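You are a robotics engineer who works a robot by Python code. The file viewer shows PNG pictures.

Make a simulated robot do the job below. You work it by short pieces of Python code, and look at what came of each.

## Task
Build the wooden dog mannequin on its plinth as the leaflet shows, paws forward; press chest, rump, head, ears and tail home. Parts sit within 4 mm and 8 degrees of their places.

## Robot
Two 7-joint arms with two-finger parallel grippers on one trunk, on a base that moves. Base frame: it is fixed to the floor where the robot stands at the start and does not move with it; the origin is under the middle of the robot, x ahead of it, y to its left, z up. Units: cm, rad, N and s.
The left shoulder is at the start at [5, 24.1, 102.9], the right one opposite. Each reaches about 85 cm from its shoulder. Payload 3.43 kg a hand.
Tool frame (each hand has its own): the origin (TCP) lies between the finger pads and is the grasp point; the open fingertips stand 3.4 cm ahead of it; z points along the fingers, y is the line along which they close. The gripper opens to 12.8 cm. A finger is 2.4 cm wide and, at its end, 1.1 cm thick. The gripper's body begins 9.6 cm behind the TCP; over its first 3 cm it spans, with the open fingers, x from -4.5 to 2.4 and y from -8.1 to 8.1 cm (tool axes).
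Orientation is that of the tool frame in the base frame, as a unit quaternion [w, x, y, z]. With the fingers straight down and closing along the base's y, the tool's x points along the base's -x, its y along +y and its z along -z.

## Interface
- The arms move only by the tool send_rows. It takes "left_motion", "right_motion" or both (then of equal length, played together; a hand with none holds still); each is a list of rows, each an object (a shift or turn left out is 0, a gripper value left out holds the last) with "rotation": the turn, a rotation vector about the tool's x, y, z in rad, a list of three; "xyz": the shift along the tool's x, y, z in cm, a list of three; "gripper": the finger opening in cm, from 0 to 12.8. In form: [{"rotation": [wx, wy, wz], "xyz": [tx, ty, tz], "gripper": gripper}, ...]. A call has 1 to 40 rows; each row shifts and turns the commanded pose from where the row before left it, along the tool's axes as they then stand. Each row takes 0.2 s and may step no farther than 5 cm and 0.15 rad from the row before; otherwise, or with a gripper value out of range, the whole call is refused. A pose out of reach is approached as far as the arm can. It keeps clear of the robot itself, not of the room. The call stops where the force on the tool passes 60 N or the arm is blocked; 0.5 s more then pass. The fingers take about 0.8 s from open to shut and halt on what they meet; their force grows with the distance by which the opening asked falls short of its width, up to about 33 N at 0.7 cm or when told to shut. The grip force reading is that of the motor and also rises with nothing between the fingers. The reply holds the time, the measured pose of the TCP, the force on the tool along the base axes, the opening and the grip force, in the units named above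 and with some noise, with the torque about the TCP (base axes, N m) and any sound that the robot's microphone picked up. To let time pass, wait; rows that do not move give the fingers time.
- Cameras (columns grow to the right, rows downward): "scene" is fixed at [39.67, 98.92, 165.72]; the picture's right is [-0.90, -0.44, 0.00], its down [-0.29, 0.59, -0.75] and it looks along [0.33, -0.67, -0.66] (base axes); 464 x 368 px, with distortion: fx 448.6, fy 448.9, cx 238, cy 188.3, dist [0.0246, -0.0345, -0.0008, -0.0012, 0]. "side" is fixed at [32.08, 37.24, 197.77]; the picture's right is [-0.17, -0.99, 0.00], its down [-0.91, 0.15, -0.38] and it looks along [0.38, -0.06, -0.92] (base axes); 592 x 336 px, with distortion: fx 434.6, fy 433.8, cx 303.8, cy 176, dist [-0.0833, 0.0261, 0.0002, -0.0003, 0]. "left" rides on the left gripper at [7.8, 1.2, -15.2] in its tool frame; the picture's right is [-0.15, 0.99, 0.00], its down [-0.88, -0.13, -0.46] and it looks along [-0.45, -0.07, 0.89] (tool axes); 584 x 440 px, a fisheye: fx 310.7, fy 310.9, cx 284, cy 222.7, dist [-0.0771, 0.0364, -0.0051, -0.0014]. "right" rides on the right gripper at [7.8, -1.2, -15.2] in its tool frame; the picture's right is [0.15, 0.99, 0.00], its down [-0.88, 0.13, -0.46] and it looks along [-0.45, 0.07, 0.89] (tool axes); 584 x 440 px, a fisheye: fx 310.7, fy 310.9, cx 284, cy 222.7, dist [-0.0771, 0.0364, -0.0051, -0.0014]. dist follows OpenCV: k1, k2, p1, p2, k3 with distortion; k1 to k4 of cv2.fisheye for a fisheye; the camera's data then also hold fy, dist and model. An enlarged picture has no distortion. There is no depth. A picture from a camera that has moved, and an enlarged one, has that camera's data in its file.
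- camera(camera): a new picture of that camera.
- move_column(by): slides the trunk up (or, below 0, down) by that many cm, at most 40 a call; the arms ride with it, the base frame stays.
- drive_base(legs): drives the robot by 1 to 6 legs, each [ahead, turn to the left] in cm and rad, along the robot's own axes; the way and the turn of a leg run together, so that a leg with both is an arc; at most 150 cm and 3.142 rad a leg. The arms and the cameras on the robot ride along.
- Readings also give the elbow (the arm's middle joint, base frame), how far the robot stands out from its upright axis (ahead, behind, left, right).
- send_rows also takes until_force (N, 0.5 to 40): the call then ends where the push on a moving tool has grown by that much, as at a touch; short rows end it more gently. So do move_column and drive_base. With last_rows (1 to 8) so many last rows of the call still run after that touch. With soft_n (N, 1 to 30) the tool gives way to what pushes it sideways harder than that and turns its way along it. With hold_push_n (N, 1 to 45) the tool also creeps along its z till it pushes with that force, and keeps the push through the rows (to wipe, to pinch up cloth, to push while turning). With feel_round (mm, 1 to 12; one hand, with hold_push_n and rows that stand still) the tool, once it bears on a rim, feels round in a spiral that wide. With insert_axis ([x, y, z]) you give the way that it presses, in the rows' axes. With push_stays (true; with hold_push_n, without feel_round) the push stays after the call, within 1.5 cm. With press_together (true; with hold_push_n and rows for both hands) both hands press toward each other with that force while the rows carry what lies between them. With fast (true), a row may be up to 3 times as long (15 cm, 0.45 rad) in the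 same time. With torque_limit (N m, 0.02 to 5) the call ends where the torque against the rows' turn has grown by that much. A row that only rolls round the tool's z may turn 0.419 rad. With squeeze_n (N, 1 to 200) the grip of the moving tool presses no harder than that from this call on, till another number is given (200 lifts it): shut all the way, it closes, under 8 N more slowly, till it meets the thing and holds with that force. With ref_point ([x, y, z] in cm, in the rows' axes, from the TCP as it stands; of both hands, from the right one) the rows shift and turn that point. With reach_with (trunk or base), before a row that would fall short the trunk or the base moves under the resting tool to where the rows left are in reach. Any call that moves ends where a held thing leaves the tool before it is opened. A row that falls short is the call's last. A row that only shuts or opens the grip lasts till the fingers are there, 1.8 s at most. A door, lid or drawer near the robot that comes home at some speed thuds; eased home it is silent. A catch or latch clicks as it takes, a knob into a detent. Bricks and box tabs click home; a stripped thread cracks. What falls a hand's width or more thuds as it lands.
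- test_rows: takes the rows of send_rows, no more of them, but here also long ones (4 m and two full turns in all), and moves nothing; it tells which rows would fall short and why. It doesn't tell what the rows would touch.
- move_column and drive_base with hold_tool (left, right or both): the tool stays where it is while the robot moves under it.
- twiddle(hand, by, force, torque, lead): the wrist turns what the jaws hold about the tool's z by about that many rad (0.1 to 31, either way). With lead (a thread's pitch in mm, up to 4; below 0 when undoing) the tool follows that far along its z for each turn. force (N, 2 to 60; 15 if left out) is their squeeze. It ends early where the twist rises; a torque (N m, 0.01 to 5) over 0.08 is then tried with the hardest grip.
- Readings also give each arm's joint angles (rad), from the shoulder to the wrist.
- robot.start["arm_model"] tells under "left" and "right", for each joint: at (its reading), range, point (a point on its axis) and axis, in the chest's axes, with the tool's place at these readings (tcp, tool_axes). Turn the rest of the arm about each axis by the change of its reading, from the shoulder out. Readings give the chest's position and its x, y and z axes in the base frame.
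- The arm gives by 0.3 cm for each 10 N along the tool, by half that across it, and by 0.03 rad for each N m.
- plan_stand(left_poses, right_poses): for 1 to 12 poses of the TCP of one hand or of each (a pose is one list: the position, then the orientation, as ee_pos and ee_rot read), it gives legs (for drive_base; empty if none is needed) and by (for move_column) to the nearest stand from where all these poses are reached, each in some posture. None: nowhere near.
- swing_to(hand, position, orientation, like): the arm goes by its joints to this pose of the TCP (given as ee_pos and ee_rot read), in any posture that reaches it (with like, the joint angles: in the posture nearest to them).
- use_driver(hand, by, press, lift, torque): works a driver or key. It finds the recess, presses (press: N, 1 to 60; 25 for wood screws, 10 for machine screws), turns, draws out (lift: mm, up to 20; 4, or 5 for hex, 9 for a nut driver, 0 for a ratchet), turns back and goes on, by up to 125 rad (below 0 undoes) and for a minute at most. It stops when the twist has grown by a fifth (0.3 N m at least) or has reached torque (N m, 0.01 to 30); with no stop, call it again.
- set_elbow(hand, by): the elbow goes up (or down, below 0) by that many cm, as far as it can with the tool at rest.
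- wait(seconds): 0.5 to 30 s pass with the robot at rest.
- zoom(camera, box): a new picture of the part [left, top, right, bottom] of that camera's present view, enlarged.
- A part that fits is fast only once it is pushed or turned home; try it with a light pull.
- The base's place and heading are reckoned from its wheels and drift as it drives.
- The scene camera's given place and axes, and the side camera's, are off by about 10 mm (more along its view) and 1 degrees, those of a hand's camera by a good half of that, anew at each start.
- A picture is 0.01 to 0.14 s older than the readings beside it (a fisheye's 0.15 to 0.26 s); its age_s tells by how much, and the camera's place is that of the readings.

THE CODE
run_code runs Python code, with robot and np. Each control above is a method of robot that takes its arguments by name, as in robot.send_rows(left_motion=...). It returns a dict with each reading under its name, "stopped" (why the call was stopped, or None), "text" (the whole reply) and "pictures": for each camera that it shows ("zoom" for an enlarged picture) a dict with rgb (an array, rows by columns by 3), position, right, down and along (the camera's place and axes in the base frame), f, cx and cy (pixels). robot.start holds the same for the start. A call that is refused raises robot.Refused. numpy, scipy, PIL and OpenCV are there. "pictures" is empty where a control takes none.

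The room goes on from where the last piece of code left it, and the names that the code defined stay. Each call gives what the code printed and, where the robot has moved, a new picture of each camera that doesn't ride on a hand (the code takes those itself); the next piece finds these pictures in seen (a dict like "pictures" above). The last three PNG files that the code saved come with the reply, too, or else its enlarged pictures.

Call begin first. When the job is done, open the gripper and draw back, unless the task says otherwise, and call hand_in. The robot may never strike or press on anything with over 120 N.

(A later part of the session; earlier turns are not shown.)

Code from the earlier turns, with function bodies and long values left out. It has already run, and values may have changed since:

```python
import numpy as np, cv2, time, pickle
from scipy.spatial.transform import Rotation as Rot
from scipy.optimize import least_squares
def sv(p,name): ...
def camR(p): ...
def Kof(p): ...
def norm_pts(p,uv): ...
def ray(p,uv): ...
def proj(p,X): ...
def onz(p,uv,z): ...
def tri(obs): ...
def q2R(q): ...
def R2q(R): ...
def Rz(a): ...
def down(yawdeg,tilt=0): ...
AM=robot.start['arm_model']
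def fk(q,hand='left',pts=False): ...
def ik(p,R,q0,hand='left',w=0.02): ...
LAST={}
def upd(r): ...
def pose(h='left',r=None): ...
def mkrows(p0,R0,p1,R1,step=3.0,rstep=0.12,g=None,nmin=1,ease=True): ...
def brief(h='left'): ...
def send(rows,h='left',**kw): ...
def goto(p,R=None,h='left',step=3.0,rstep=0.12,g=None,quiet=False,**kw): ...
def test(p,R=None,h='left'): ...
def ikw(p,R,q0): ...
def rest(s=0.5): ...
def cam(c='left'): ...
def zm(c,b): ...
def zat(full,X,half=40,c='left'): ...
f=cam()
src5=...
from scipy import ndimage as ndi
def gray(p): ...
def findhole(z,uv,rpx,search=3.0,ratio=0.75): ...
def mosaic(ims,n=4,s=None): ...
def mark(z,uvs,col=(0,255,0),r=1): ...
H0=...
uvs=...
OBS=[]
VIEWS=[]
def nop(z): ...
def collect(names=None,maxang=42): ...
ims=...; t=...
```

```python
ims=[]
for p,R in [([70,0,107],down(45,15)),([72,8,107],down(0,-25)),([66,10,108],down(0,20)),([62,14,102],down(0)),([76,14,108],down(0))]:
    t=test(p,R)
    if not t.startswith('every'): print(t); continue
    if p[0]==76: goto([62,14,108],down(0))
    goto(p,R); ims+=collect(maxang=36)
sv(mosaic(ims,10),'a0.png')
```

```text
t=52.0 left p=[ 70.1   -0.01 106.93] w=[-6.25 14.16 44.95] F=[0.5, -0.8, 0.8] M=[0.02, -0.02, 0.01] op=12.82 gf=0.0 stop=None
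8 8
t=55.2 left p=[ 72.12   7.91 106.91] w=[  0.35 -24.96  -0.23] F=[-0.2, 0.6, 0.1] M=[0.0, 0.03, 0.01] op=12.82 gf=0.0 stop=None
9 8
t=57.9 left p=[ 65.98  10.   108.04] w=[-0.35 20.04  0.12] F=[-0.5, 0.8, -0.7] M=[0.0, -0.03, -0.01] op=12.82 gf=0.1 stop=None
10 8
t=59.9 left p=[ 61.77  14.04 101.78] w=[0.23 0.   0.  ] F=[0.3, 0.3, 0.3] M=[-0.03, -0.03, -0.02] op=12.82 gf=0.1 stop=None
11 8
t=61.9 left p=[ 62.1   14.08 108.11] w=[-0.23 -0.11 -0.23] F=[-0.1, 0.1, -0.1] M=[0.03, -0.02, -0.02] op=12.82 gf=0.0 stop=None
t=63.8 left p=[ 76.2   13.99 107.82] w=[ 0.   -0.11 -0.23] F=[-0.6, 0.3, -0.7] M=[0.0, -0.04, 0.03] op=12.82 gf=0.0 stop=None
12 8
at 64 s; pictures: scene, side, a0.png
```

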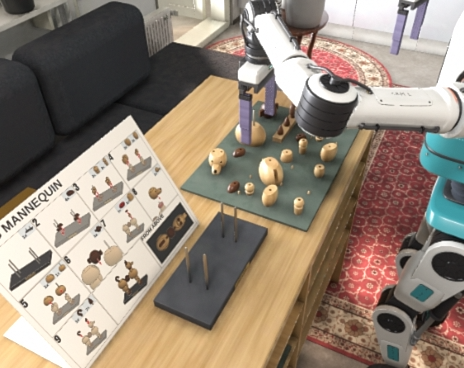

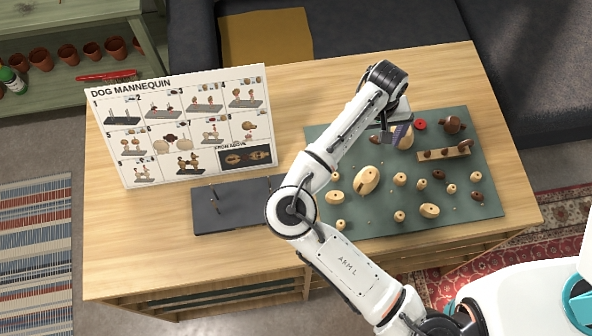

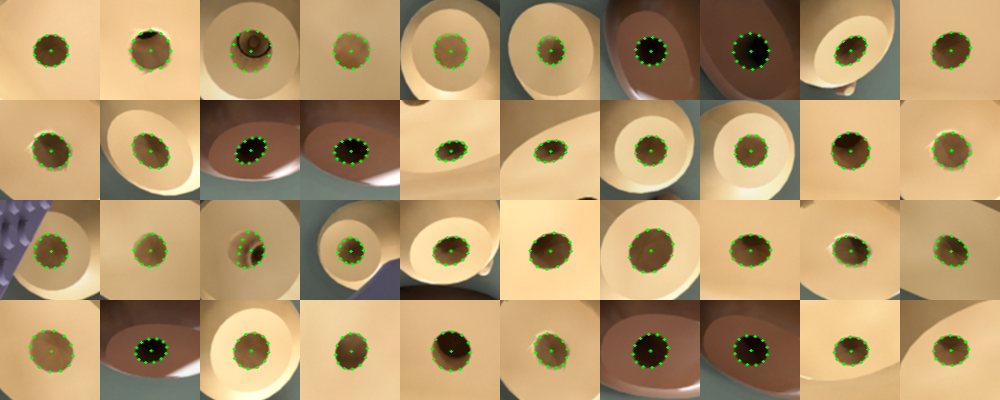

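```python
names=list(H0)
def corr(p,x):
    R=camR(p); q=dict(p); q['position']=np.array(p['position'])+R@x[:3]; R2=R@Rot.from_rotvec(x[3:6]).as_matrix()
    q['right'],q['down'],q['along']=R2.T; return q
good=[]
for o in OBS:
    P=onz(o[2],o[4],H0[o[1]][2])[:,:2]; c=P.mean(0); r=np.linalg.norm(P-c,axis=1)
    if r.std()<0.012: good.append(o)
print(len(good),len(OBS))
def res(x,obs=good):
    out=[]
    for vid,n,z,uv,_ in obs:
        X=x[8+3*names.index(n):][:3]; q=corr(z,x); q['f']=z['f']*(1+x[6])
        d=np.linalg.norm(X-q['position'])
        out.append((proj(q,X)-uv)*d/z['f'])
    return np.r_[np.ravel(out),x[7]]
x0=np.r_[np.zeros(8),np.ravel([H0[n] for n in names])]
s=least_squares(res,x0,loss='soft_l1',f_scale=0.03); x=s.x
print(x[:3],np.degrees(x[3:6]),x[6]); e=res(x)[:-1].reshape(-1,2); print('rms',np.sqrt((e**2).mean()))
for v in range(len(VIEWS)):
    m=[o[0]==v for o in good]; print(v,sum(m),e[m].mean(0),e[m].std(0))
for i,n in enumerate(names):
    rr=[np.linalg.norm((lambda P:P-P.mean(0))(onz(corr(o[2],x),o[4],x[8+3*i+2])[:,:2]),axis=1).mean() for o in good if o[1]==n]
    print(n,x[8+3*i:][:3],len(rr),np.round(np.median(rr),3))
```

```text
94 115
[-0.288 -0.006  0.628] [0.079 0.513 0.482] 0.0007007720672570556
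rms 0.08070835789618046
0 11 [0.077 0.156] [0.036 0.032]
1 8 [-0.033 -0.065] [0.032 0.024]
2 9 [0.046 0.029] [0.036 0.038]
3 5 [ 0.055 -0.012] [0.052 0.017]
4 3 [-0.007  0.072] [0.029 0.017]
5 9 [-0.045  0.079] [0.033 0.052]
6 7 [ 0.081 -0.025] [0.034 0.028]
7 8 [-0.037  0.151] [0.02 0.05]
8 6 [-0.048 -0.048] [0.044 0.029]
9 8 [-0.026 -0.082] [0.058 0.044]
10 5 [ 0.008 -0.037] [0.02  0.032]
11 7 [ 0.046 -0.094] [0.06 0.05]
12 8 [-0.059 -0.002] [0.032 0.021]
shinS1 [74.894 20.946 91.893] 8 0.34
thigh1 [68.722 22.249 93.569] 7 0.339
shinL1 [61.179 22.326 93.086] 7 0.341
rump [73.065 12.14  94.079] 12 0.331
neck [71.474  3.659 91.719] 13 0.345
shinL2 [68.486 -1.176 93.567] 7 0.337
thigh2 [60.763 -1.271 95.556] 1 0.316
up1 [61.116  6.674 92.055] 4 0.341
shinS2 [66.204 -9.136 92.106] 3 0.337
up2 [ 68.44  -16.757  92.114] 2 0.335
paw1 [79.119 20.432 90.775] 6 0.335
paw2 [84.056  6.758 90.776] 8 0.335
paw3 [71.3   -6.858 90.885] 5 0.336
paw4 [ 64.246 -16.798  87.71 ] 1 0.367
headA [88.867 14.112 93.215] 4 0.329
headB [86.739 13.375 93.464] 6 0.326
at 64 s; pictures: none, as the robot has not moved
```

```python
def jac(q,L):
    CRm=np.array(L['chest axes']).T; CHm=np.array(L['chest position'])
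    m=AM['left']; R=np.eye(3); t=np.zeros(3); out=[]
    for i in range(7):
        a=np.array(m['axis'][i]); a=a/np.linalg.norm(a); p=np.array(m['point'][i])
        out.append((CRm@(R@p+t)+CHm,CRm@R@a))
        Ri=Rot.from_rotvec(a*(q[i]-m['at'][i])).as_matrix(); t=R@(p-Ri@p)+t; R=R@Ri
    return out
JV=[jac(np.array(L['left_joint angles']),L) for f,L in VIEWS]
Q=np.array([L['left_joint angles'] for f,L in VIEWS]); print(Q)
for f_,L in VIEWS:
    p,R=pose('left',L); a,B=fk(np.array(L['left_joint angles'])); CRm=np.array(L['chest axes']).T
    print(R.T@(f_['position']-p), np.degrees(Rot.from_matrix(R.T@camR(f_)).as_rotvec()), 'fk',CRm@a+L['chest position']-p, L['chest position'])
def shift(z,dt,dw):
    q=dict(z); R=Rot.from_rotvec(dw).as_matrix()@camR(z); q['position']=z['position']+dt; q['right'],q['down'],q['along']=R.T; return q
good2=[o for o in good if o[1] not in('paw4','thigh2')]
NP=8+3*len(names)
def fit(model,npar,prior):
    def r2(x):
        out=[]; cache={}
        for vid,n,z,uv,_ in good2:
            if vid not in cache:
                dt,dw=model(vid,z,x[NP:]); q=corr(shift(z,dt,dw),x); cache[vid]=(q['position'],np.array([q['right'],q['down'],q['along']]))
            o,Rt=cache[vid]; X=x[8+3*names.index(n):][:3]; c=Rt@(X-o)
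            out.append((c[:2]/c[2]-(uv-[z['cx'],z['cy']])/z['f'])*c[2])
        return np.r_[np.ravel(out),x[6:8],x[NP:]*prior,1e-4*(x[8:NP]-x0[8:NP])]
    s=least_squares(r2,np.r_[x,np.zeros(npar)],loss='soft_l1',f_scale=0.03)
    e=s.fun[:2*len(good2)]; print('rms',np.sqrt((e**2).mean()),'cam',s.x[:3],np.degrees(s.x[3:6])); return s.x
def mj(vid,z,y):
    dw=sum(a*y[i] for i,(p,a) in enumerate(JV[vid])); dt=sum(np.cross(a,z['position']-p)*y[i] for i,(p,a) in enumerate(JV[vid])); return dt,dw
xj=fit(mj,7,3.0); print(np.degrees(xj[NP:]))
def mv(vid,z,y): return y[6*vid:6*vid+3],y[6*vid+3:6*vid+6]/30
xv=fit(mv,6*len(VIEWS),0.05); Y=xv[NP:].reshape(-1,6); Y[:,3:]=np.degrees(Y[:,3:]/30); print(Y)
```

```text
[[ 1.923  0.881 -1.707  1.857  1.82  -1.641  1.047]
 [ 1.904  0.641 -1.688  1.923  1.85  -1.555  1.344]
 [ 1.847  0.363 -1.646  1.822  1.827 -1.534  1.087]
 [ 1.817  0.745 -1.569  1.89   1.799 -1.669  0.016]
 [ 1.789  0.946 -1.578  1.876  1.74  -1.693 -0.55 ]
 [ 1.754  1.332 -1.536  2.238  1.62  -1.478  0.469]
 [ 1.838  1.089 -1.637  1.951  1.752 -1.681  1.47 ]
 [ 1.85   0.801 -1.651  1.923  1.791 -1.623  2.508]
 [ 1.705  0.616 -1.532  1.621  1.937 -1.593  1.901]
 [ 1.826  0.876 -1.649  2.162  1.346 -1.496  1.372]
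 [ 1.78   0.773 -1.616  1.688  2.037 -1.831  1.054]
 [ 1.735  1.093 -1.646  2.22   1.674 -1.588  1.203]
 [ 1.81   0.819 -1.618  1.6    1.735 -1.689  0.864]]
[  7.892   1.124 -15.094] [-19.937 -23.296  96.299] fk [ 0.042 -0.07  -0.049] [24.62, -7.76, 122.11]
[  7.769   1.219 -15.328] [-19.961 -23.28   96.306] fk [ 0.046 -0.042  0.024] [24.62, -7.75, 122.1]
[  7.729   1.123 -15.254] [-19.894 -23.231  96.367] fk [ 0.049 -0.082  0.126] [24.61, -7.75, 122.37]
[  7.804   0.981 -15.202] [-20.155 -23.291  96.3  ] fk [-0.017 -0.09   0.078] [24.61, -7.75, 122.41]
[  7.787   0.978 -15.145] [-20.046 -23.213  96.448] fk [-0.025 -0.011 -0.189] [24.7, -7.67, 122.18]
[  7.864   1.23  -15.17 ] [-20.107 -23.265  96.453] fk [ 0.113 -0.015  0.052] [24.65, -7.73, 122.61]
[  7.829   1.126 -15.197] [-20.063 -23.226  96.184] fk [-0.087 -0.003  0.035] [24.53, -7.7, 121.75]
[  7.82    1.197 -15.067] [-20.071 -23.172  96.302] fk [ 0.117  0.045 -0.024] [24.64, -7.7, 122.57]
[  7.777   1.276 -15.182] [-20.243 -23.174  96.336] fk [ 0.034  0.065 -0.013] [24.65, -7.7, 122.57]
[  7.746   1.225 -15.145] [-20.12  -23.179  96.372] fk [-0.026  0.049 -0.22 ] [24.64, -7.7, 122.41]
[  7.888   1.134 -15.06 ] [-20.145 -23.182  96.344] fk [-0.059  0.088 -0.262] [24.64, -7.7, 122.36]
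[  7.711   1.071 -15.355] [-20.131 -23.251  96.39 ] fk [ 0.184  0.031 -0.042] [24.64, -7.71, 122.36]
[  8.073   1.248 -15.432] [-20.149 -23.257  96.375] fk [-0.224  0.06   0.233] [24.57, -7.65, 122.39]
rms 0.06966336951384923 cam [-0.209  0.041  0.628] [0.137 0.349 0.449]
[ 7.624 -0.951 -0.182 -0.394 -0.049 -0.028  0.136]
rms 0.002288246109798013 cam [-0.355  0.203  0.657] [0.366 0.656 0.648]
[[ 0.073  0.041  0.076  0.023 -0.098  0.001]
 [-0.016  0.013 -0.076 -0.044  0.082 -0.037]
 [-0.02   0.01   0.092  0.071  0.012 -0.019]
 [ 0.034  0.077 -0.01   0.019 -0.003  0.038]
 [ 0.01  -0.098 -0.008  0.099  0.066 -0.027]
 [ 0.027 -0.128  0.038 -0.001 -0.022  0.034]
 [-0.087 -0.011  0.015  0.105 -0.079  0.009]
 [ 0.123  0.091  0.117  0.015  0.009  0.012]
 [ 0.001 -0.1    0.035 -0.004  0.015  0.05 ]
 [-0.106 -0.042 -0.021  0.003 -0.014  0.054]
 [-0.015  0.106 -0.043 -0.084  0.037 -0.041]
 [-0.033  0.099 -0.125  0.026 -0.062 -0.091]
 [ 0.008 -0.059 -0.09  -0.046  0.037  0.053]]
at 64 s; pictures: none, as the robot has not moved
```

```python
def probe(tag):
    f=cam(); p,R=pose(); z=zat(f,H0['rump'],48); h=findhole(z,proj(z,H0['rump']),0.33*z['f']/28,search=3)
    print(tag,LAST['time_s'],'ee',p,'cam',f['position'],z['position'],'rel',R.T@(f['position']-p),'uv',h[0]-[z['cx'],z['cy']],z['f'],'X',onz(corr(z,xv),h[0],94.08),LAST['chest position'])
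probe('now')
for i in range(3): rest(1.0); probe('wait')
for i in range(3): send([{'xyz':[0,0,0]}]); probe('zero')
for i in range(2):
    send([{'xyz':[0,0.3,0]}]); probe('mv'); rest(1.0); probe('wait')
```

```text
now 64.4 ee [ 76.18  13.99 107.82] cam [ 68.05  15.27 123.22] [ 68.05  15.27 123.22] rel [  8.073   1.248 -15.432] uv [-137.005 -492.98 ] 1599.9 X [73.12  12.201 94.08 ] [24.57, -7.65, 122.39]
wait 65.4 ee [ 76.18  14.   107.82] cam [ 68.05  15.28 123.23] [ 68.05  15.28 123.23] rel [  8.073   1.248 -15.442] uv [-137.136 -492.36 ] 1599.9 X [73.128 12.204 94.08 ] [24.57, -7.65, 122.38]
wait 66.4 ee [ 76.17  14.   107.82] cam [ 68.05  15.28 123.23] [ 68.05  15.28 123.23] rel [  8.063   1.248 -15.442] uv [-136.832 -492.226] 1599.9 X [73.128 12.211 94.08 ] [24.57, -7.65, 122.38]
wait 67.4 ee [ 76.18  14.   107.82] cam [ 68.05  15.28 123.23] [ 68.05  15.28 123.23] rel [  8.073   1.248 -15.442] uv [-136.902 -492.23 ] 1599.9 X [73.128 12.21  94.08 ] [24.57, -7.65, 122.38]
zero 67.6 ee [ 76.18  14.   107.82] cam [ 68.05  15.28 123.23] [ 68.05  15.28 123.23] rel [  8.073   1.248 -15.442] uv [-136.798 -492.274] 1599.9 X [73.127 12.21  94.08 ] [24.57, -7.65, 122.38]
zero 67.9 ee [ 76.17  14.   107.82] cam [ 68.05  15.28 123.23] [ 68.05  15.28 123.23] rel [  8.063   1.248 -15.442] uv [-136.958 -492.193] 1599.9 X [73.128 12.209 94.08 ] [24.57, -7.65, 122.38]
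zero 68.2 ee [ 76.18  14.   107.82] cam [ 68.05  15.28 123.23] [ 68.05  15.28 123.23] rel [  8.073   1.248 -15.442] uv [-136.943 -492.315] 1599.9 X [73.128 12.209 94.08 ] [24.57, -7.65, 122.38]
mv 68.8 ee [ 75.99  14.24 107.79] cam [ 68.09  15.53 123.13] [ 68.09  15.53 123.13] rel [  7.844   1.259 -15.371] uv [-149.531 -491.428] 1599.9 X [73.085 12.205 94.08 ] [24.56, -7.65, 122.39]
wait 69.8 ee [ 75.99  14.24 107.79] cam [ 68.1   15.52 123.13] [ 68.1   15.52 123.13] rel [  7.834   1.249 -15.371] uv [-154.002 -491.24 ] 1599.9 X [73.08  12.121 94.08 ] [24.57, -7.66, 122.38]
mv 70.4 ee [ 76.    14.58 107.9 ] cam [ 68.16  15.69 123.09] [ 68.16  15.69 123.09] rel [  7.784   1.079 -15.221] uv [-166.037 -488.589] 1594.1 X [73.142 12.087 94.08 ] [24.56, -7.65, 122.39]
wait 71.4 ee [ 76.    14.59 107.89] cam [ 68.17  15.69 123.08] [ 68.17  15.69 123.08] rel [  7.774   1.069 -15.221] uv [-170.257 -488.303] 1592.1 X [73.13  12.021 94.08 ] [24.57, -7.66, 122.38]
at 71 s; pictures: scene, side, 349_zoom.png, 352_zoom.png, 355_zoom.png
```

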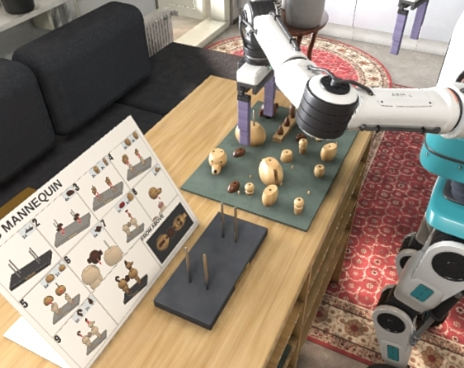

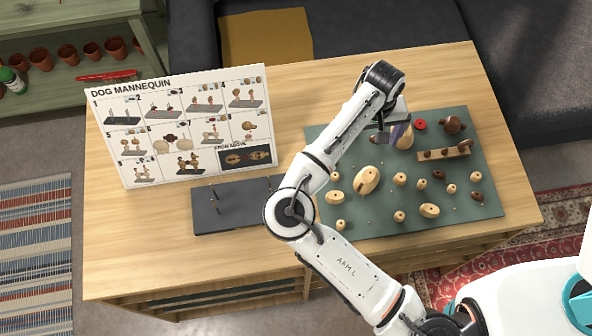

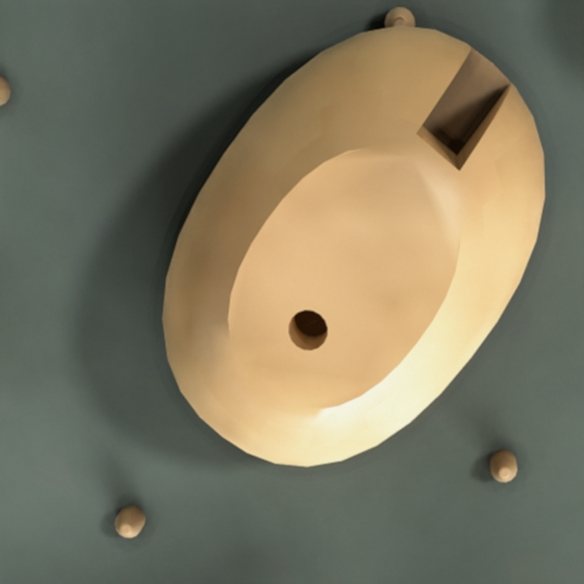

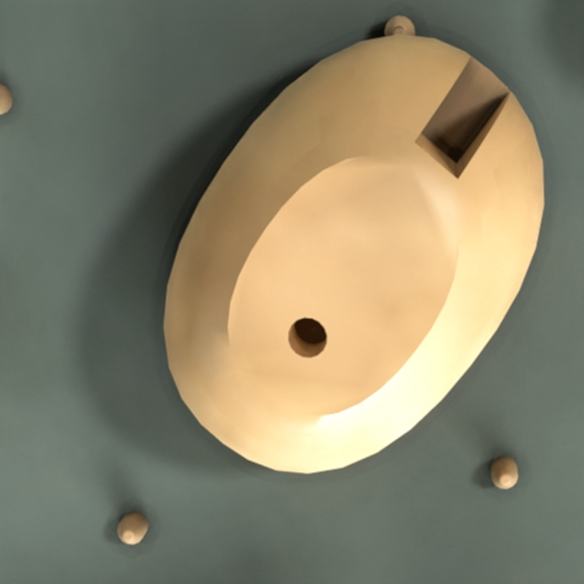

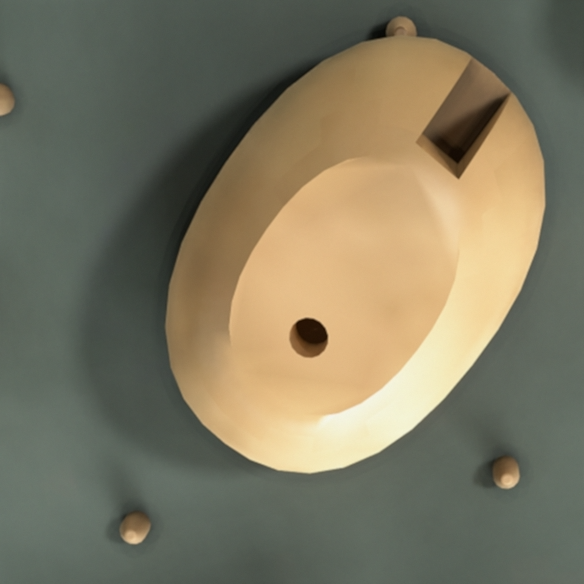

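```python
src6=r'''
MT=np.array([7.82,1.18,-15.2]); MR=Rot.from_rotvec(np.radians([-20.10,-23.22,96.34])).as_matrix()
class C: pass
def creset():
    C.p,C.R=pose(); C.P=0.08**2; C.Pr=0.1**2; C.fresh=True
def fuse(p,R,sp=0.085,sr=0.09):
    k=C.P/(C.P+sp**2); C.p=C.p+k*(p-C.p); C.P*=1-k
    k=C.Pr/(C.Pr+sr**2); C.R=C.R@Rot.from_rotvec(k*Rot.from_matrix(C.R.T@R).as_rotvec()).as_matrix(); C.Pr*=1-k
def send(rows,h='left',contact=False,**kw):
    for i in range(0,len(rows),40):
        r=upd(robot.send_rows(**{h+'_motion':rows[i:i+40]},**kw))
        if h=='left':
            moved=False
            for w in rows[i:i+40]:
                d=np.array(w.get('xyz',[0,0,0]),float); a=np.array(w.get('rotation',[0,0,0]),float)
                C.p=C.p+C.R@d; C.R=C.R@Rot.from_rotvec(a).as_matrix(); moved|=bool(np.abs(d).sum()+10*np.abs(a).sum()>0.1)
            p,R=pose()
            if r['stopped'] or 'out of reach' in r['text'] or any(k in kw for k in('hold_push_n','soft_n')): creset()
            elif moved and not contact:
                if np.linalg.norm(p-C.p)>0.45: print('!! off by',p-C.p)
                C.P+=0.012**2; C.Pr+=0.015**2; fuse(p,R); C.fresh=True
        if 'out of reach' in r['text']: print([l for l in r['text'].split('\n') if 'reach' in l])
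        ex=[l for l in r['text'].split('\n') if any(k in l for k in('sound','heard','click','thud','microph'))]
        if ex: print(ex)
        if r['stopped']: print('STOPPED',r['stopped']); break
    return r
def goto(p,R=None,h='left',step=3.0,rstep=0.12,g=None,quiet=False,**kw):
    p0,R0=(C.p,C.R) if h=='left' else pose(h)
    if R is None: R=R0
    r=send(mkrows(p0,R0,p,R,step,rstep,g),h,**kw)
    if not quiet: brief(h)
    return r
def rawcam(): 
    f=robot.camera(camera='left')['pictures']['left']
    R=camR(f)@MR.T; p=f['position']-R@MT; f['raw']=(p,R)
    if C.fresh: fuse(p,R); C.fresh=False
    return f
def place(z,p=None,R=None):
    p=C.p if p is None else p; R=C.R if R is None else R
    q=dict(z); Rc=R@MR; q['position']=p+R@MT+Rc@HE[:3]; q['right'],q['down'],q['along']=(Rc@Rot.from_rotvec(HE[3:6]).as_matrix()).T
    q['tool']=(p.copy(),R.copy()); return q
def hcam(): return place(rawcam())
def hz(f,X,half=48): return place(zat(f,X,half),*f['tool'])
'''
exec(src6); open('lib6.py','w').write(src6)
HE=(x[:6]+xv[:6])/2
creset()
goto([66,30,110],down(0))
goto([66,40,108],down(0)); rest(); f=hcam(); sv(f,'a0.png')
RT0={'FN':np.array([70.1,38.1,100.9]),'FF':np.array([73.3,38.1,100.9]),'RN':np.array([69.6,52.1,100.9]),'RF':np.array([73.6,52.1,100.9])}
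z=hz(f,[71.5,38.1,98],55); sv(z,'a1.png')
z=hz(f,[86,40,94],70); sv(z['rgb'][::-1,::-1],'a2.png')
```

```text
t=73.5 left p=[ 65.92  30.07 110.21] w=[0.11 0.11 0.34] F=[0.3, 0.6, -0.1] M=[0.01, -0.01, 0.0] op=12.82 gf=0.0 stop=None
t=75.2 left p=[ 65.93  39.89 108.09] w=[0.11 0.34 0.23] F=[0.4, 0.0, 0.6] M=[0.01, -0.01, -0.04] op=12.82 gf=0.1 stop=None
at 76 s; pictures: scene, side, a0.png, a1.png, a2.png
```

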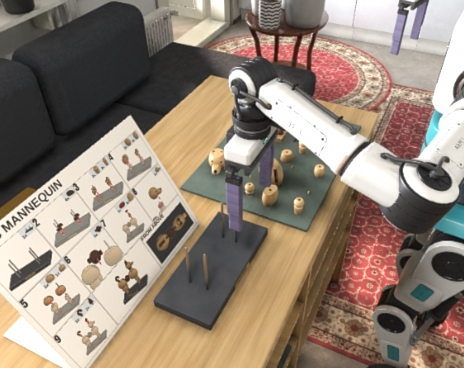

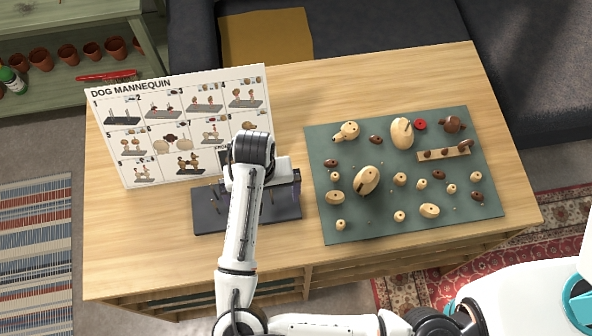

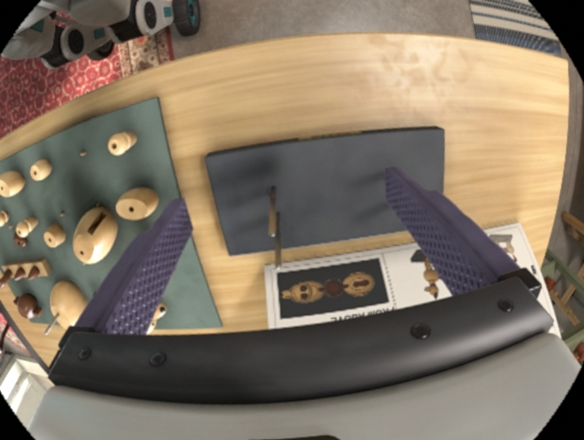

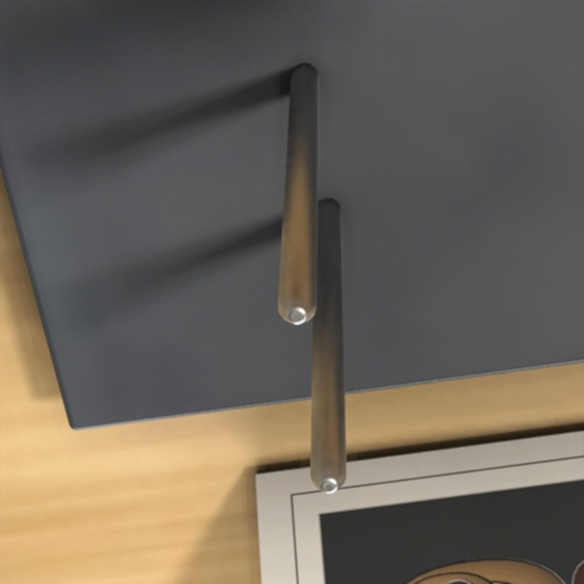

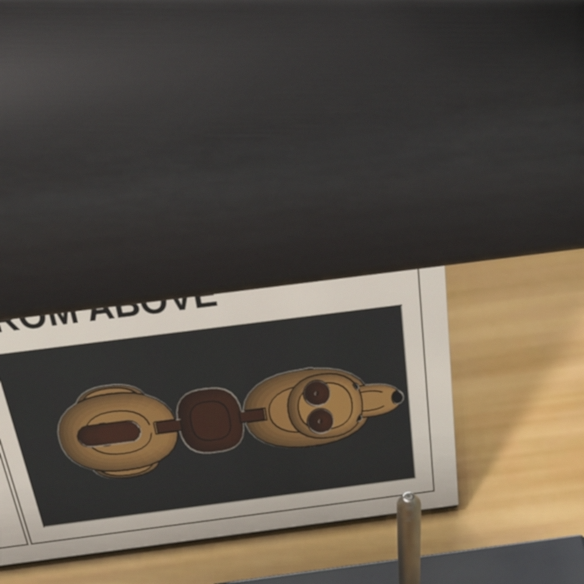

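```python
PV=[]
def rodview(names):
    rest(); f=hcam(); out=[]
    for n in names:
        z=hz(f,RT0[n],48); PV.append((n,z)); out.append(z)
    return out
rodview(['FN','FF'])
print(test([70,56,116],down(0,-35)))
goto([70,56,116],down(0,-35)); rest(); f=hcam(); sv(f['rgb'][::-1,::-1],'a0.png')
```

```text
every row is in reach
t=78.5 left p=[ 70.16  55.94 116.18] w=[ -0.12 -34.91  -0.12] F=[-0.5, 1.0, 0.3] M=[0.01, 0.0, -0.03] op=12.82 gf=0.1 stop=None
at 79 s; pictures: scene, side, a0.png
```

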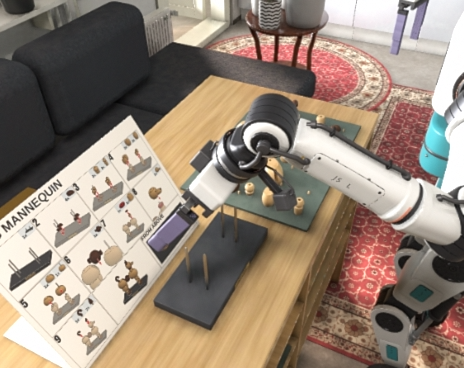

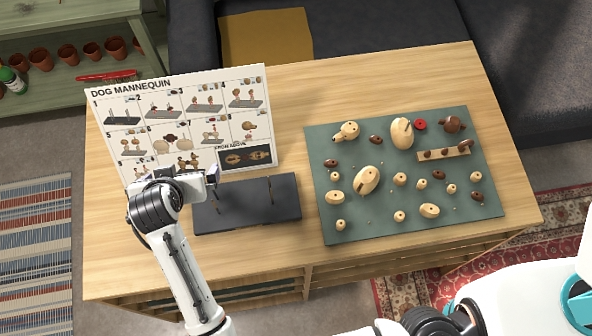

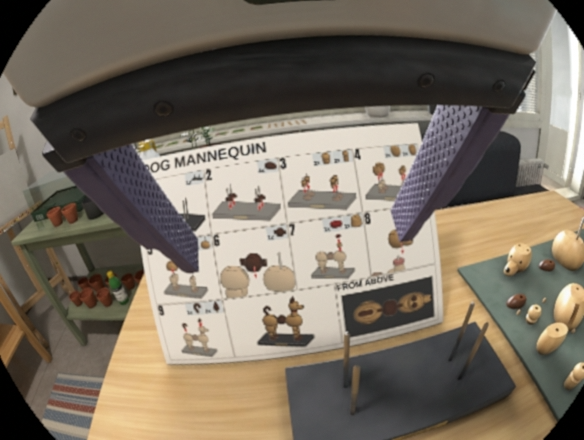

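```python
def zf(u,v,h): 
    u=583-u; v=439-v; return zm('left',[u-h,v-h,u+h,v+h])['rgb'][::-1,::-1]
sv(mosaic([zf(285,318,40),zf(392,306,50)]),'a0.png')
sv(mosaic([zf(198,326,42),zf(257,265,45)]),'a1.png')
sv(mosaic([zf(320,180,42),zf(335,248,42)]),'a2.png')
```

```text
at 79 s; pictures: a0.png, a1.png, a2.png
```

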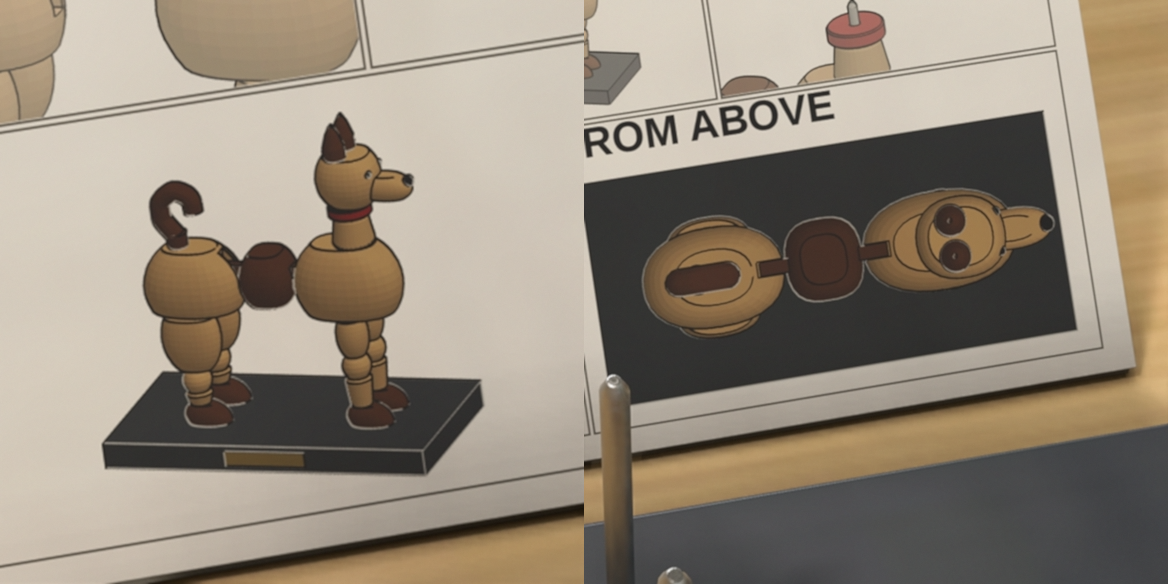

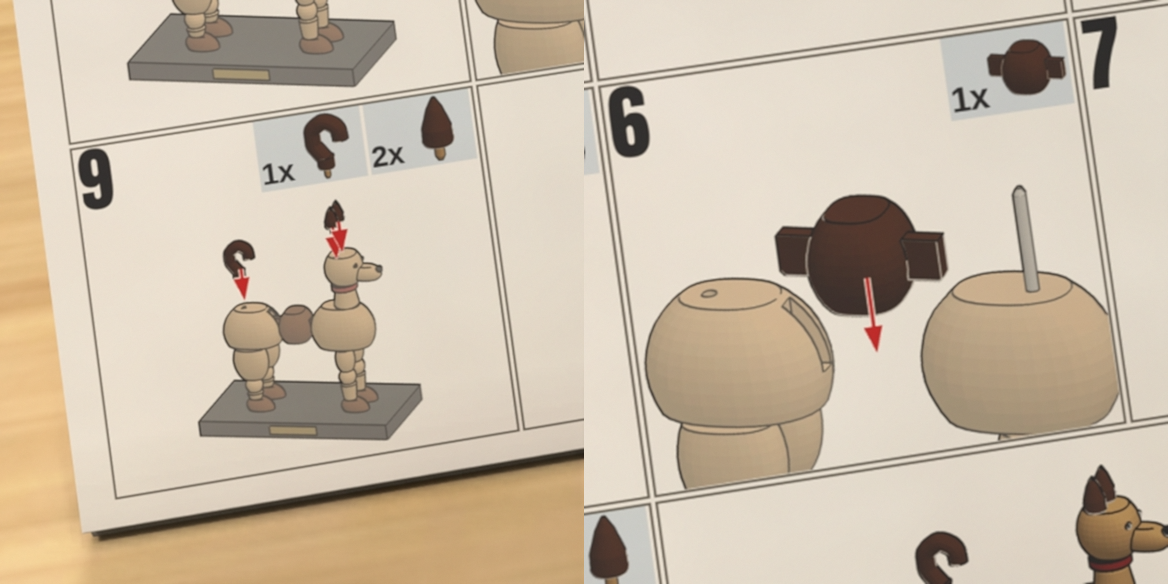

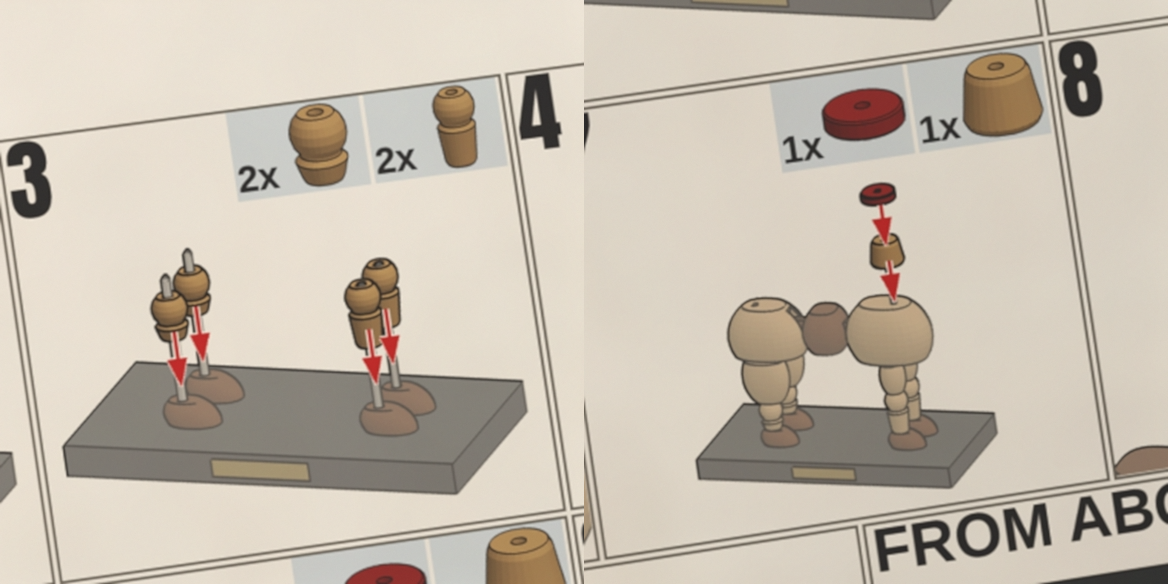

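```python
goto([69,52,110],down(0),quiet=True); rodview(['RN','RF'])
goto([72,52,107],down(0),quiet=True); rodview(['RN','RF'])
goto([72,45,107],down(-50),quiet=True); rodview(['FN','FF','RN','RF'])
goto([72,45,107],down(50),quiet=True); rodview(['FN','FF','RN','RF'])
goto([72,38,107],down(0),quiet=True); rodview(['FN','FF'])
goto([66,45,107],down(0),quiet=True); rodview(['FN','FF','RN','RF'])
def crop(z,uv,h=50,s=2):
    im=z['rgb'] if isinstance(z,dict) else z
    u,v=np.round(uv).astype(int); im=np.pad(im,((600,600),(600,600),(0,0)))[v+600-h:v+600+h,u+600-h:u+600+h]
    return cv2.resize(im,None,fx=s,fy=s,interpolation=cv2.INTER_CUBIC)
sv(mosaic([crop(mark(z,[proj(z,RT0[n])]),proj(z,RT0[n])) for n,z in PV],6),'a0.png'); print([n for n,z in PV])
```

```text
['FN', 'FF', 'RN', 'RF', 'RN', 'RF', 'FN', 'FF', 'RN', 'RF', 'FN', 'FF', 'RN', 'RF', 'FN', 'FF', 'FN', 'FF', 'RN', 'RF']
at 95 s; pictures: scene, side, a0.png
```

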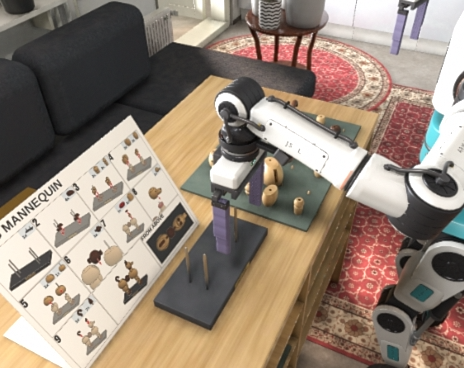

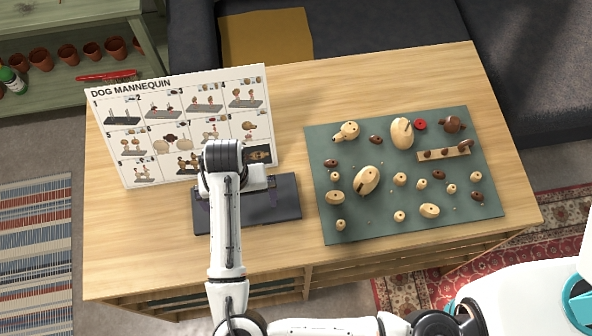

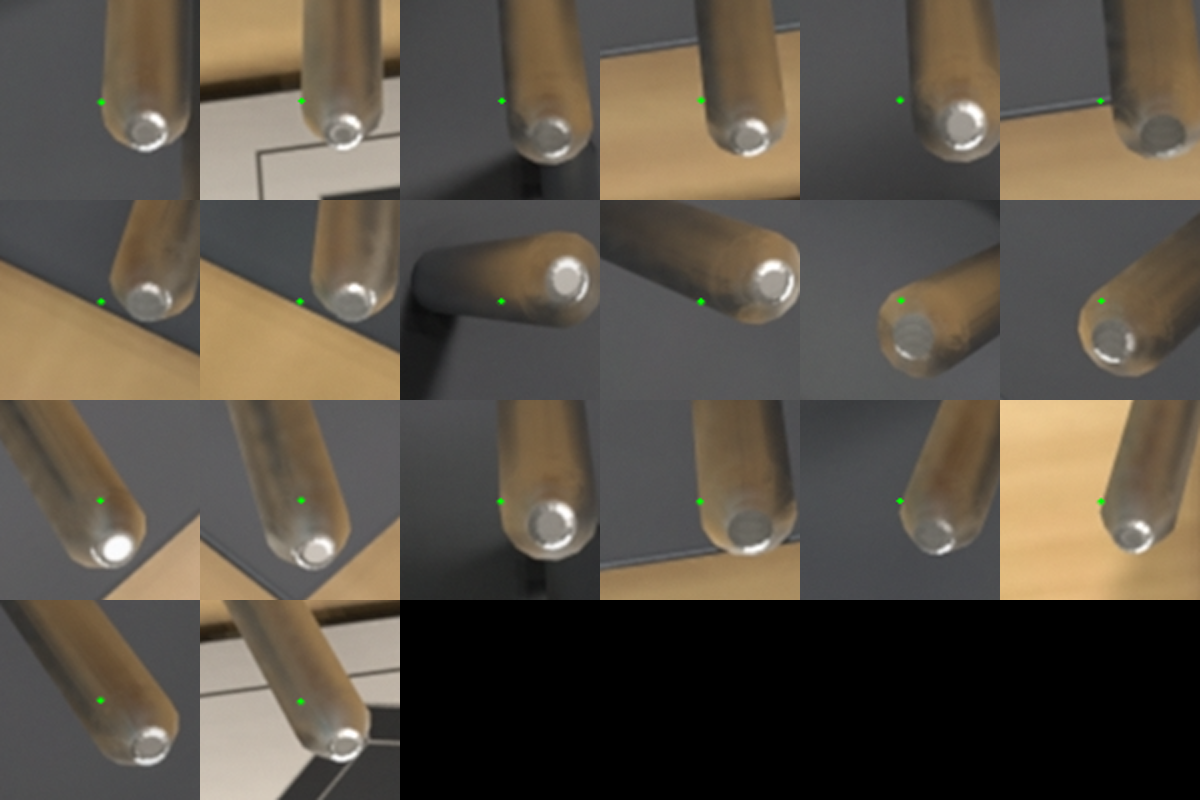

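```python
mk=[(146,131),(344,131),(550,134),(749,136),(961,124),(1163,133),(147,301),(351,301),(567,279),(772,279),(911,338),(1112,342),(116,549),(317,550),(551,524),(750,527),(933,535),(1132,536),(150,745),(345,744)]
def uncrop(m,uv,h=50,s=2): return (np.array(m)%(2*h*s)+0.5)/s-0.5+np.round(uv)-h
BO=[]; BV=[]
for f_,L in VIEWS:
    p,R=pose('left',L); R2=camR(f_)@MR.T; p2=f_['position']-R2@MT
    BV.append(((p+p2)/2,R@Rot.from_rotvec(Rot.from_matrix(R.T@R2).as_rotvec()*0.6).as_matrix(),0.06,0.06))
for vid,n,z,uv,_ in good: BO.append((vid,n,(uv-[z['cx'],z['cy']])/z['f'],0.004))
last=None
for (n,z),m in zip(PV,mk):
    if last is None or np.linalg.norm(z['tool'][0]-last[0])>0.01 or np.abs(z['tool'][1]-last[1]).max()>0.01:
        BV.append((z['tool'][0],z['tool'][1],0.045,0.05)); last=z['tool']
    uv=uncrop(m,proj(z,RT0[n])); BO.append((len(BV)-1,n,(uv-[z['cx'],z['cy']])/z['f'],0.008))
P0={**{n:xv[8+3*i:][:3].copy() for i,n in enumerate(names)},**RT0}
P0['thigh2']=np.array([60.9,-1.3,93.6]); P0['paw4']=np.array([63.8,-16,90.8])
def bundle(BV,BO,P0,he0):
    nm=list(P0); nv=len(BV)
    vi=np.array([o[0] for o in BO]); pi=np.array([nm.index(o[1]) for o in BO]); un=np.array([o[2] for o in BO]); sg=np.array([o[3] for o in BO])
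    tp=np.array([v[0] for v in BV]); tR=np.array([v[1] for v in BV]); sp=np.array([v[2] for v in BV]); sr=np.radians([v[3] for v in BV])
    X0=np.array([P0[n] for n in nm])
    def r(x):
        he=x[:6]; Y=x[6:6+6*nv].reshape(-1,6); X=x[6+6*nv:].reshape(-1,3)
        R=tR@Rot.from_rotvec(Y[:,3:]*sr[:,None]).as_matrix(); p=tp+Y[:,:3]*sp[:,None]
        o=p+R@(MT+MR@he[:3]); Rc=R@MR@Rot.from_rotvec(he[3:]).as_matrix()
        c=np.einsum('nij,ni->nj',Rc[vi],X[pi]-o[vi])
        return np.r_[((c[:,:2]/c[:,2:]-un)*c[:,2:]/sg[:,None]).ravel(),Y.ravel(),((X-X0)/1.0).ravel(),he[:3]/0.5,he[3:]/0.01]
    s=least_squares(r,np.r_[he0,np.zeros(6*nv),X0.ravel()],loss='soft_l1',f_scale=2.5)
    cov=np.linalg.inv(s.jac.T@s.jac); sd=np.sqrt(np.diag(cov))
    print('HE',s.x[:3],np.degrees(s.x[3:6]),'sd',sd[:3],np.degrees(sd[3:6]),'rms',np.sqrt((s.fun[:2*len(BO)]**2).mean()))
    Y=s.x[6:6+6*nv].reshape(-1,6); X=s.x[6+6*nv:].reshape(-1,3)
    return s.x[:6],{n:X[i] for i,n in enumerate(nm)},np.c_[Y[:,:3]*sp[:,None],np.degrees(Y[:,3:]*sr[:,None])]
he,PT,Y=bundle(BV,BO,P0,HE); print(Y)
for n in PT: print(n,PT[n])
print(PT['FF']-PT['FN'],PT['RF']-PT['RN'],(PT['RF']+PT['RN']-PT['FF']-PT['FN'])/2)
```

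```text
HE [-0.395  0.203  0.719] [0.367 0.642 0.627] sd [0.028 0.049 0.088] [0.035 0.045 0.071] rms 0.589538591834218
[[ 0.075  0.016  0.037  0.027 -0.062 -0.006]
 [-0.009 -0.013 -0.031  0.068  0.094  0.026]
 [ 0.004 -0.039  0.097 -0.033  0.031  0.038]
 [ 0.04   0.037  0.003 -0.005 -0.021 -0.045]
 [-0.021 -0.062 -0.052  0.028  0.065  0.064]
 [ 0.053 -0.046  0.011 -0.016 -0.03   0.008]
 [-0.063  0.005  0.024 -0.02  -0.089 -0.065]
 [ 0.1    0.032  0.05  -0.032  0.03  -0.026]
 [-0.021 -0.058  0.023 -0.023 -0.005 -0.038]
 [-0.067  0.01  -0.051 -0.043 -0.005 -0.048]
 [-0.042  0.072 -0.087  0.033  0.028  0.065]
 [ 0.042  0.055 -0.045 -0.026 -0.059  0.104]
 [-0.089 -0.009  0.026  0.029  0.022 -0.038]
 [-0.005 -0.003 -0.009  0.     0.004 -0.003]
 [ 0.007 -0.001 -0.015  0.     0.004 -0.001]
 [ 0.057 -0.042 -0.031  0.005  0.001 -0.001]
 [-0.024  0.    -0.003 -0.015  0.009  0.021]
 [ 0.01  -0.002  0.049 -0.008 -0.016  0.044]
 [ 0.012 -0.     0.008 -0.    -0.002 -0.005]
 [-0.062  0.047  0.003  0.022  0.005 -0.077]]
shinS1 [74.93  20.906 91.97 ]
thigh1 [68.817 22.2   93.562]
shinL1 [61.311 22.265 93.349]
rump [73.125 12.116 94.17 ]
neck [71.55   3.618 91.572]
shinL2 [68.608 -1.221 93.36 ]
thigh2 [61.095 -1.159 93.636]
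up1 [61.173  6.654 92.157]
shinS2 [66.269 -9.243 91.954]
up2 [ 68.48  -16.843  92.142]
paw1 [79.266 20.506 90.569]
paw2 [84.205  6.693 90.583]
paw3 [71.469 -6.974 90.586]
paw4 [ 63.701 -15.615  90.624]
headA [88.75  14.058 93.379]
headB [86.776 13.331 93.385]
FN [ 70.314  38.324 101.058]
FF [ 73.519  38.328 101.054]
RN [ 69.854  52.347 101.162]
RF [ 73.846  52.356 101.153]
[ 3.205  0.004 -0.004] [ 3.992  0.009 -0.009] [-0.067 14.025  0.101]
at 95 s; pictures: none, as the robot has not moved
```

```python
HE=he
goto([66,28,108],down(0),quiet=True)
ims=[]; 
for g in [12.8,5,2.3]:
    send([{'gripper':g}]); rest(); f=hcam(); brief()
    z=zm('left',[190,120,390,320]); z=place(z)
    T=lambda v: C.p+C.R@np.array(v)
    o=LAST['left_opening']/2
    ims.append(mark(z,[proj(z,T([a,b*o,c])) for a in(-1.2,0,1.2) for b in(-1,1) for c in (3.4,0)],r=2))
sv(mosaic(ims,3),'a0.png')
sc=cam('scene'); sv(zat(sc,C.p+[0,0,3],40,'scene'),'a1.png')
```

```text
t=97.4 left p=[ 65.86  27.96 107.99] w=[ 0.   -0.11  0.11] F=[0.1, 0.2, 0.5] M=[-0.01, -0.03, -0.01] op=12.82 gf=0.0 stop=None
t=99.3 left p=[ 65.86  27.97 108.  ] w=[ 0.   -0.11 -0.23] F=[-0.2, 0.5, -0.6] M=[-0.02, -0.02, -0.03] op=5.01 gf=0.0 stop=None
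t=100.6 left p=[ 65.86  27.97 108.  ] w=[ 0.   -0.11 -0.23] F=[0.1, -0.3, 0.3] M=[-0.01, 0.03, 0.0] op=2.3 gf=0.0 stop=None
at 101 s; pictures: scene, side, a0.png, a1.png
```

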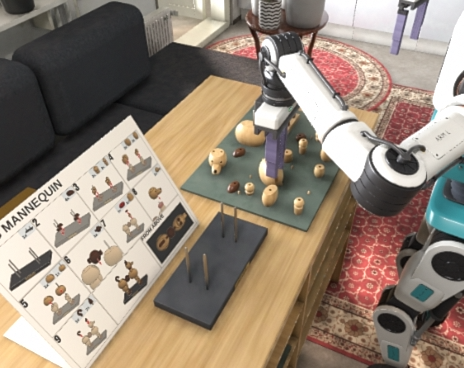

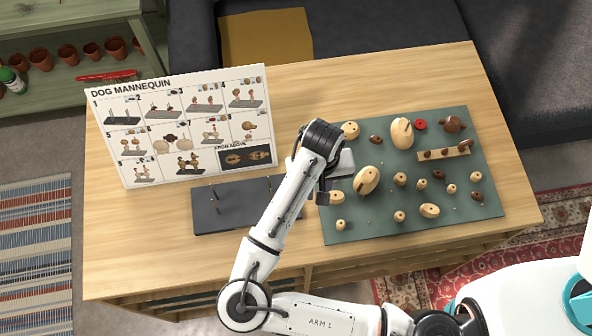

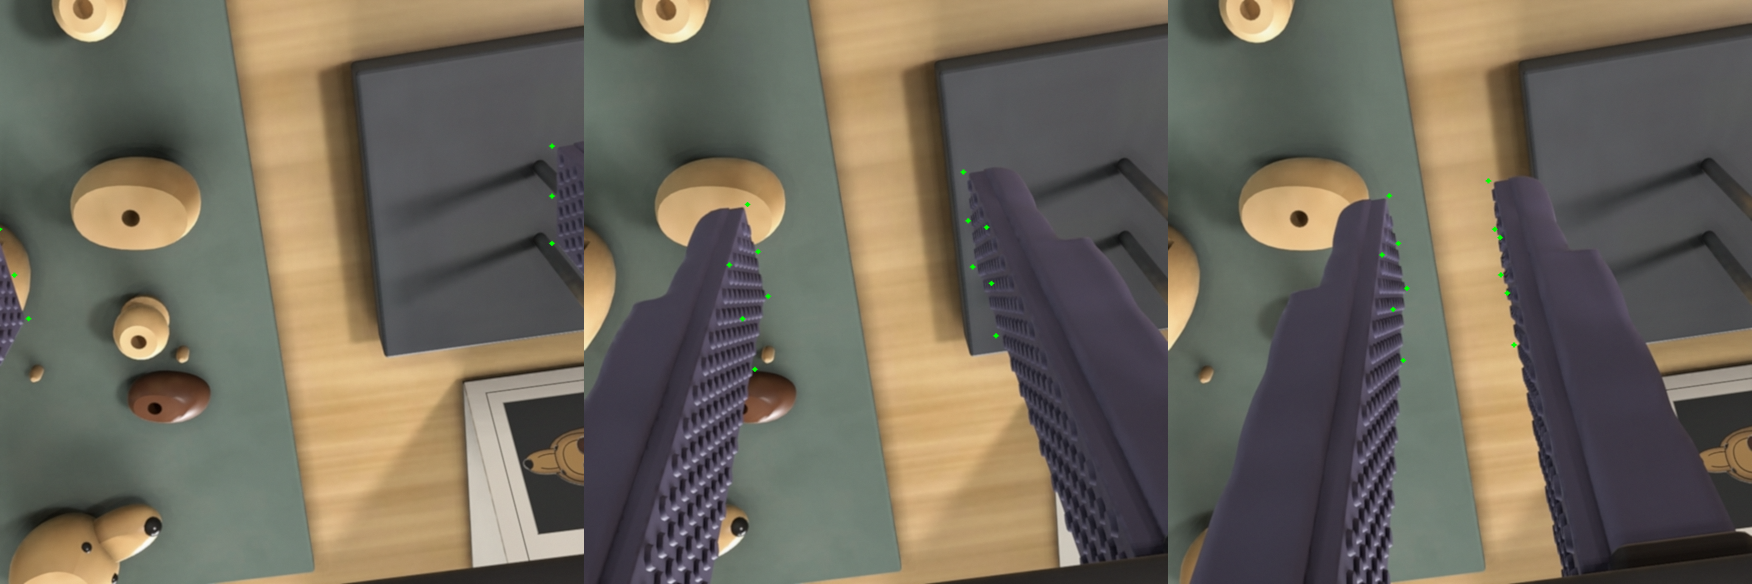

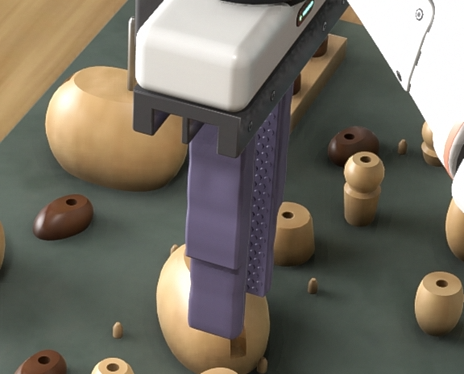

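```python
src7=r'''
def ortho(z,c,zh,half=3.0,s=80):
    n=int(2*half*s); a=(np.arange(n)+0.5)/s-half
    A,B=np.meshgrid(a,a)   # image right = -y, image up = +x
    X=np.stack([c[0]-B,c[1]-A,np.full_like(A,zh)],-1).reshape(-1,3)
    uv=proj(z,X).reshape(n,n,2).astype(np.float32)
    return cv2.remap(z['rgb'],uv[...,0],uv[...,1],cv2.INTER_CUBIC)
def o2w(uv,c,half=3.0,s=80):
    uv=np.array(uv,float); return np.stack([c[0]-((uv[...,1]+0.5)/s-half),c[1]-((uv[...,0]+0.5)/s-half)],-1)
def w2o(X,c,half=3.0,s=80):
    X=np.array(X,float); return np.stack([(c[1]-X[...,1]+half)*s-0.5,(c[0]-X[...,0]+half)*s-0.5],-1)
def camabove(X,R,zt):
    o=R@(MT+MR@HE[:3]); return np.array([X[0]-o[0],X[1]-o[1],zt])
def outline(im,c,half=3.0,s=80):
    g=cv2.GaussianBlur(im.astype(np.float32),(0,0),1.2); m=(g[...,0]-g[...,1])>2
    m=ndi.binary_opening(ndi.binary_fill_holes(m),iterations=3); lab,n=ndi.label(m); k=lab[im.shape[0]//2,im.shape[1]//2]
    cs,_=cv2.findContours((lab==k).astype(np.uint8),cv2.RETR_EXTERNAL,cv2.CHAIN_APPROX_NONE)
    yy,xx=np.nonzero(lab==k); W=o2w(np.c_[xx,yy],c,half,s); ctr=W.mean(0); w,v=np.linalg.eigh(np.cov(W.T)); ax=v[:,1]
    if ax@(ctr-c[:2])<0: ax=-ax
    l=(W-c[:2])@ax; t=(W-c[:2])@[-ax[1],ax[0]]
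    return dict(ctr=ctr,ang=np.degrees(np.arctan2(ax[1],ax[0])),l=(l.min().round(2),l.max().round(2)),t=(t.min().round(2),t.max().round(2))),cs[0][:,0]
'''
exec(src7); open('lib7.py','w').write(src7)
send([{'gripper':12.8}])
OV={}
def over(n,R=None,zt=106,half=42):
    R=down(0) if R is None else R
    p=camabove(PT[n],R,zt); t=test(p,R)
    if not t.startswith('every'): print(n,t); return
    goto(p,R,quiet=True); rest(); f=hcam(); z=hz(f,PT[n],half); OV[n]=(f,z); return z
ims=[]
for n,zh,R in [('thigh1',92,None),('paw1',89.6,down(0,12)),('paw2',89.6,down(-45,15)),('paw3',89.6,None),('paw4',89.6,None),('thigh2',92,None)]:
    z=over(n,R)
    if z is None: continue
    h=findhole(z,proj(z,PT[n]),0.34*z['f']/((PT[n]-z['position'])@z['along']),ratio=0.85)
    if h is not None: print(n,'hole',onz(z,h[0],PT[n][2])-PT[n])
    im=ortho(z,PT[n],zh); o,cs=outline(im,PT[n]); print(n,o); ims.append(mark(im,cs[::10]))
sv(mosaic(ims,3),'a0.png')
```

```text
thigh1 hole [0.065 0.008 0.   ]
thigh1 {'ctr': array([68.881, 22.2  ]), 'ang': np.float64(80.19463016868283), 'l': (np.float64(-2.51), np.float64(2.55)), 't': (np.float64(-1.6), np.float64(1.47))}
paw1 hole [0.058 0.042 0.   ]
paw1 {'ctr': array([79.474, 21.073]), 'ang': np.float64(74.88667198519491), 'l': (np.float64(-1.34), np.float64(2.55)), 't': (np.float64(-1.26), np.float64(1.15))}
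paw2 left hand would fall short: row 8 (row 8: the arm is stretched; short by 1.0 cm and 0.052 rad; no clear posture reaches the last pose from here; it does with the base 10.0 cm ahead and 0.0 to the left; it does with the tool turned by [0.0, -0.262, -0.052] rad about the base axes; with reach_with the robot looks for a place from which the rows are in reach)
paw3 hole [0.054 0.131 0.   ]
paw3 {'ctr': array([71.324, -7.346]), 'ang': np.float64(-112.0056920690978), 'l': (np.float64(-1.56), np.float64(2.35)), 't': (np.float64(-1.2), np.float64(1.21))}
paw4 hole [0.046 0.062 0.   ]
paw4 {'ctr': array([ 63.466, -16.016]), 'ang': np.float64(-122.83299828537808), 'l': (np.float64(-1.49), np.float64(2.42)), 't': (np.float64(-1.18), np.float64(1.22))}
thigh2 hole [0.088 0.126 0.   ]
thigh2 {'ctr': array([61.194, -1.027]), 'ang': np.float64(59.40235918323175), 'l': (np.float64(-2.35), np.float64(2.69)), 't': (np.float64(-1.55), np.float64(1.51))}
at 114 s; pictures: scene, side, a0.png
```

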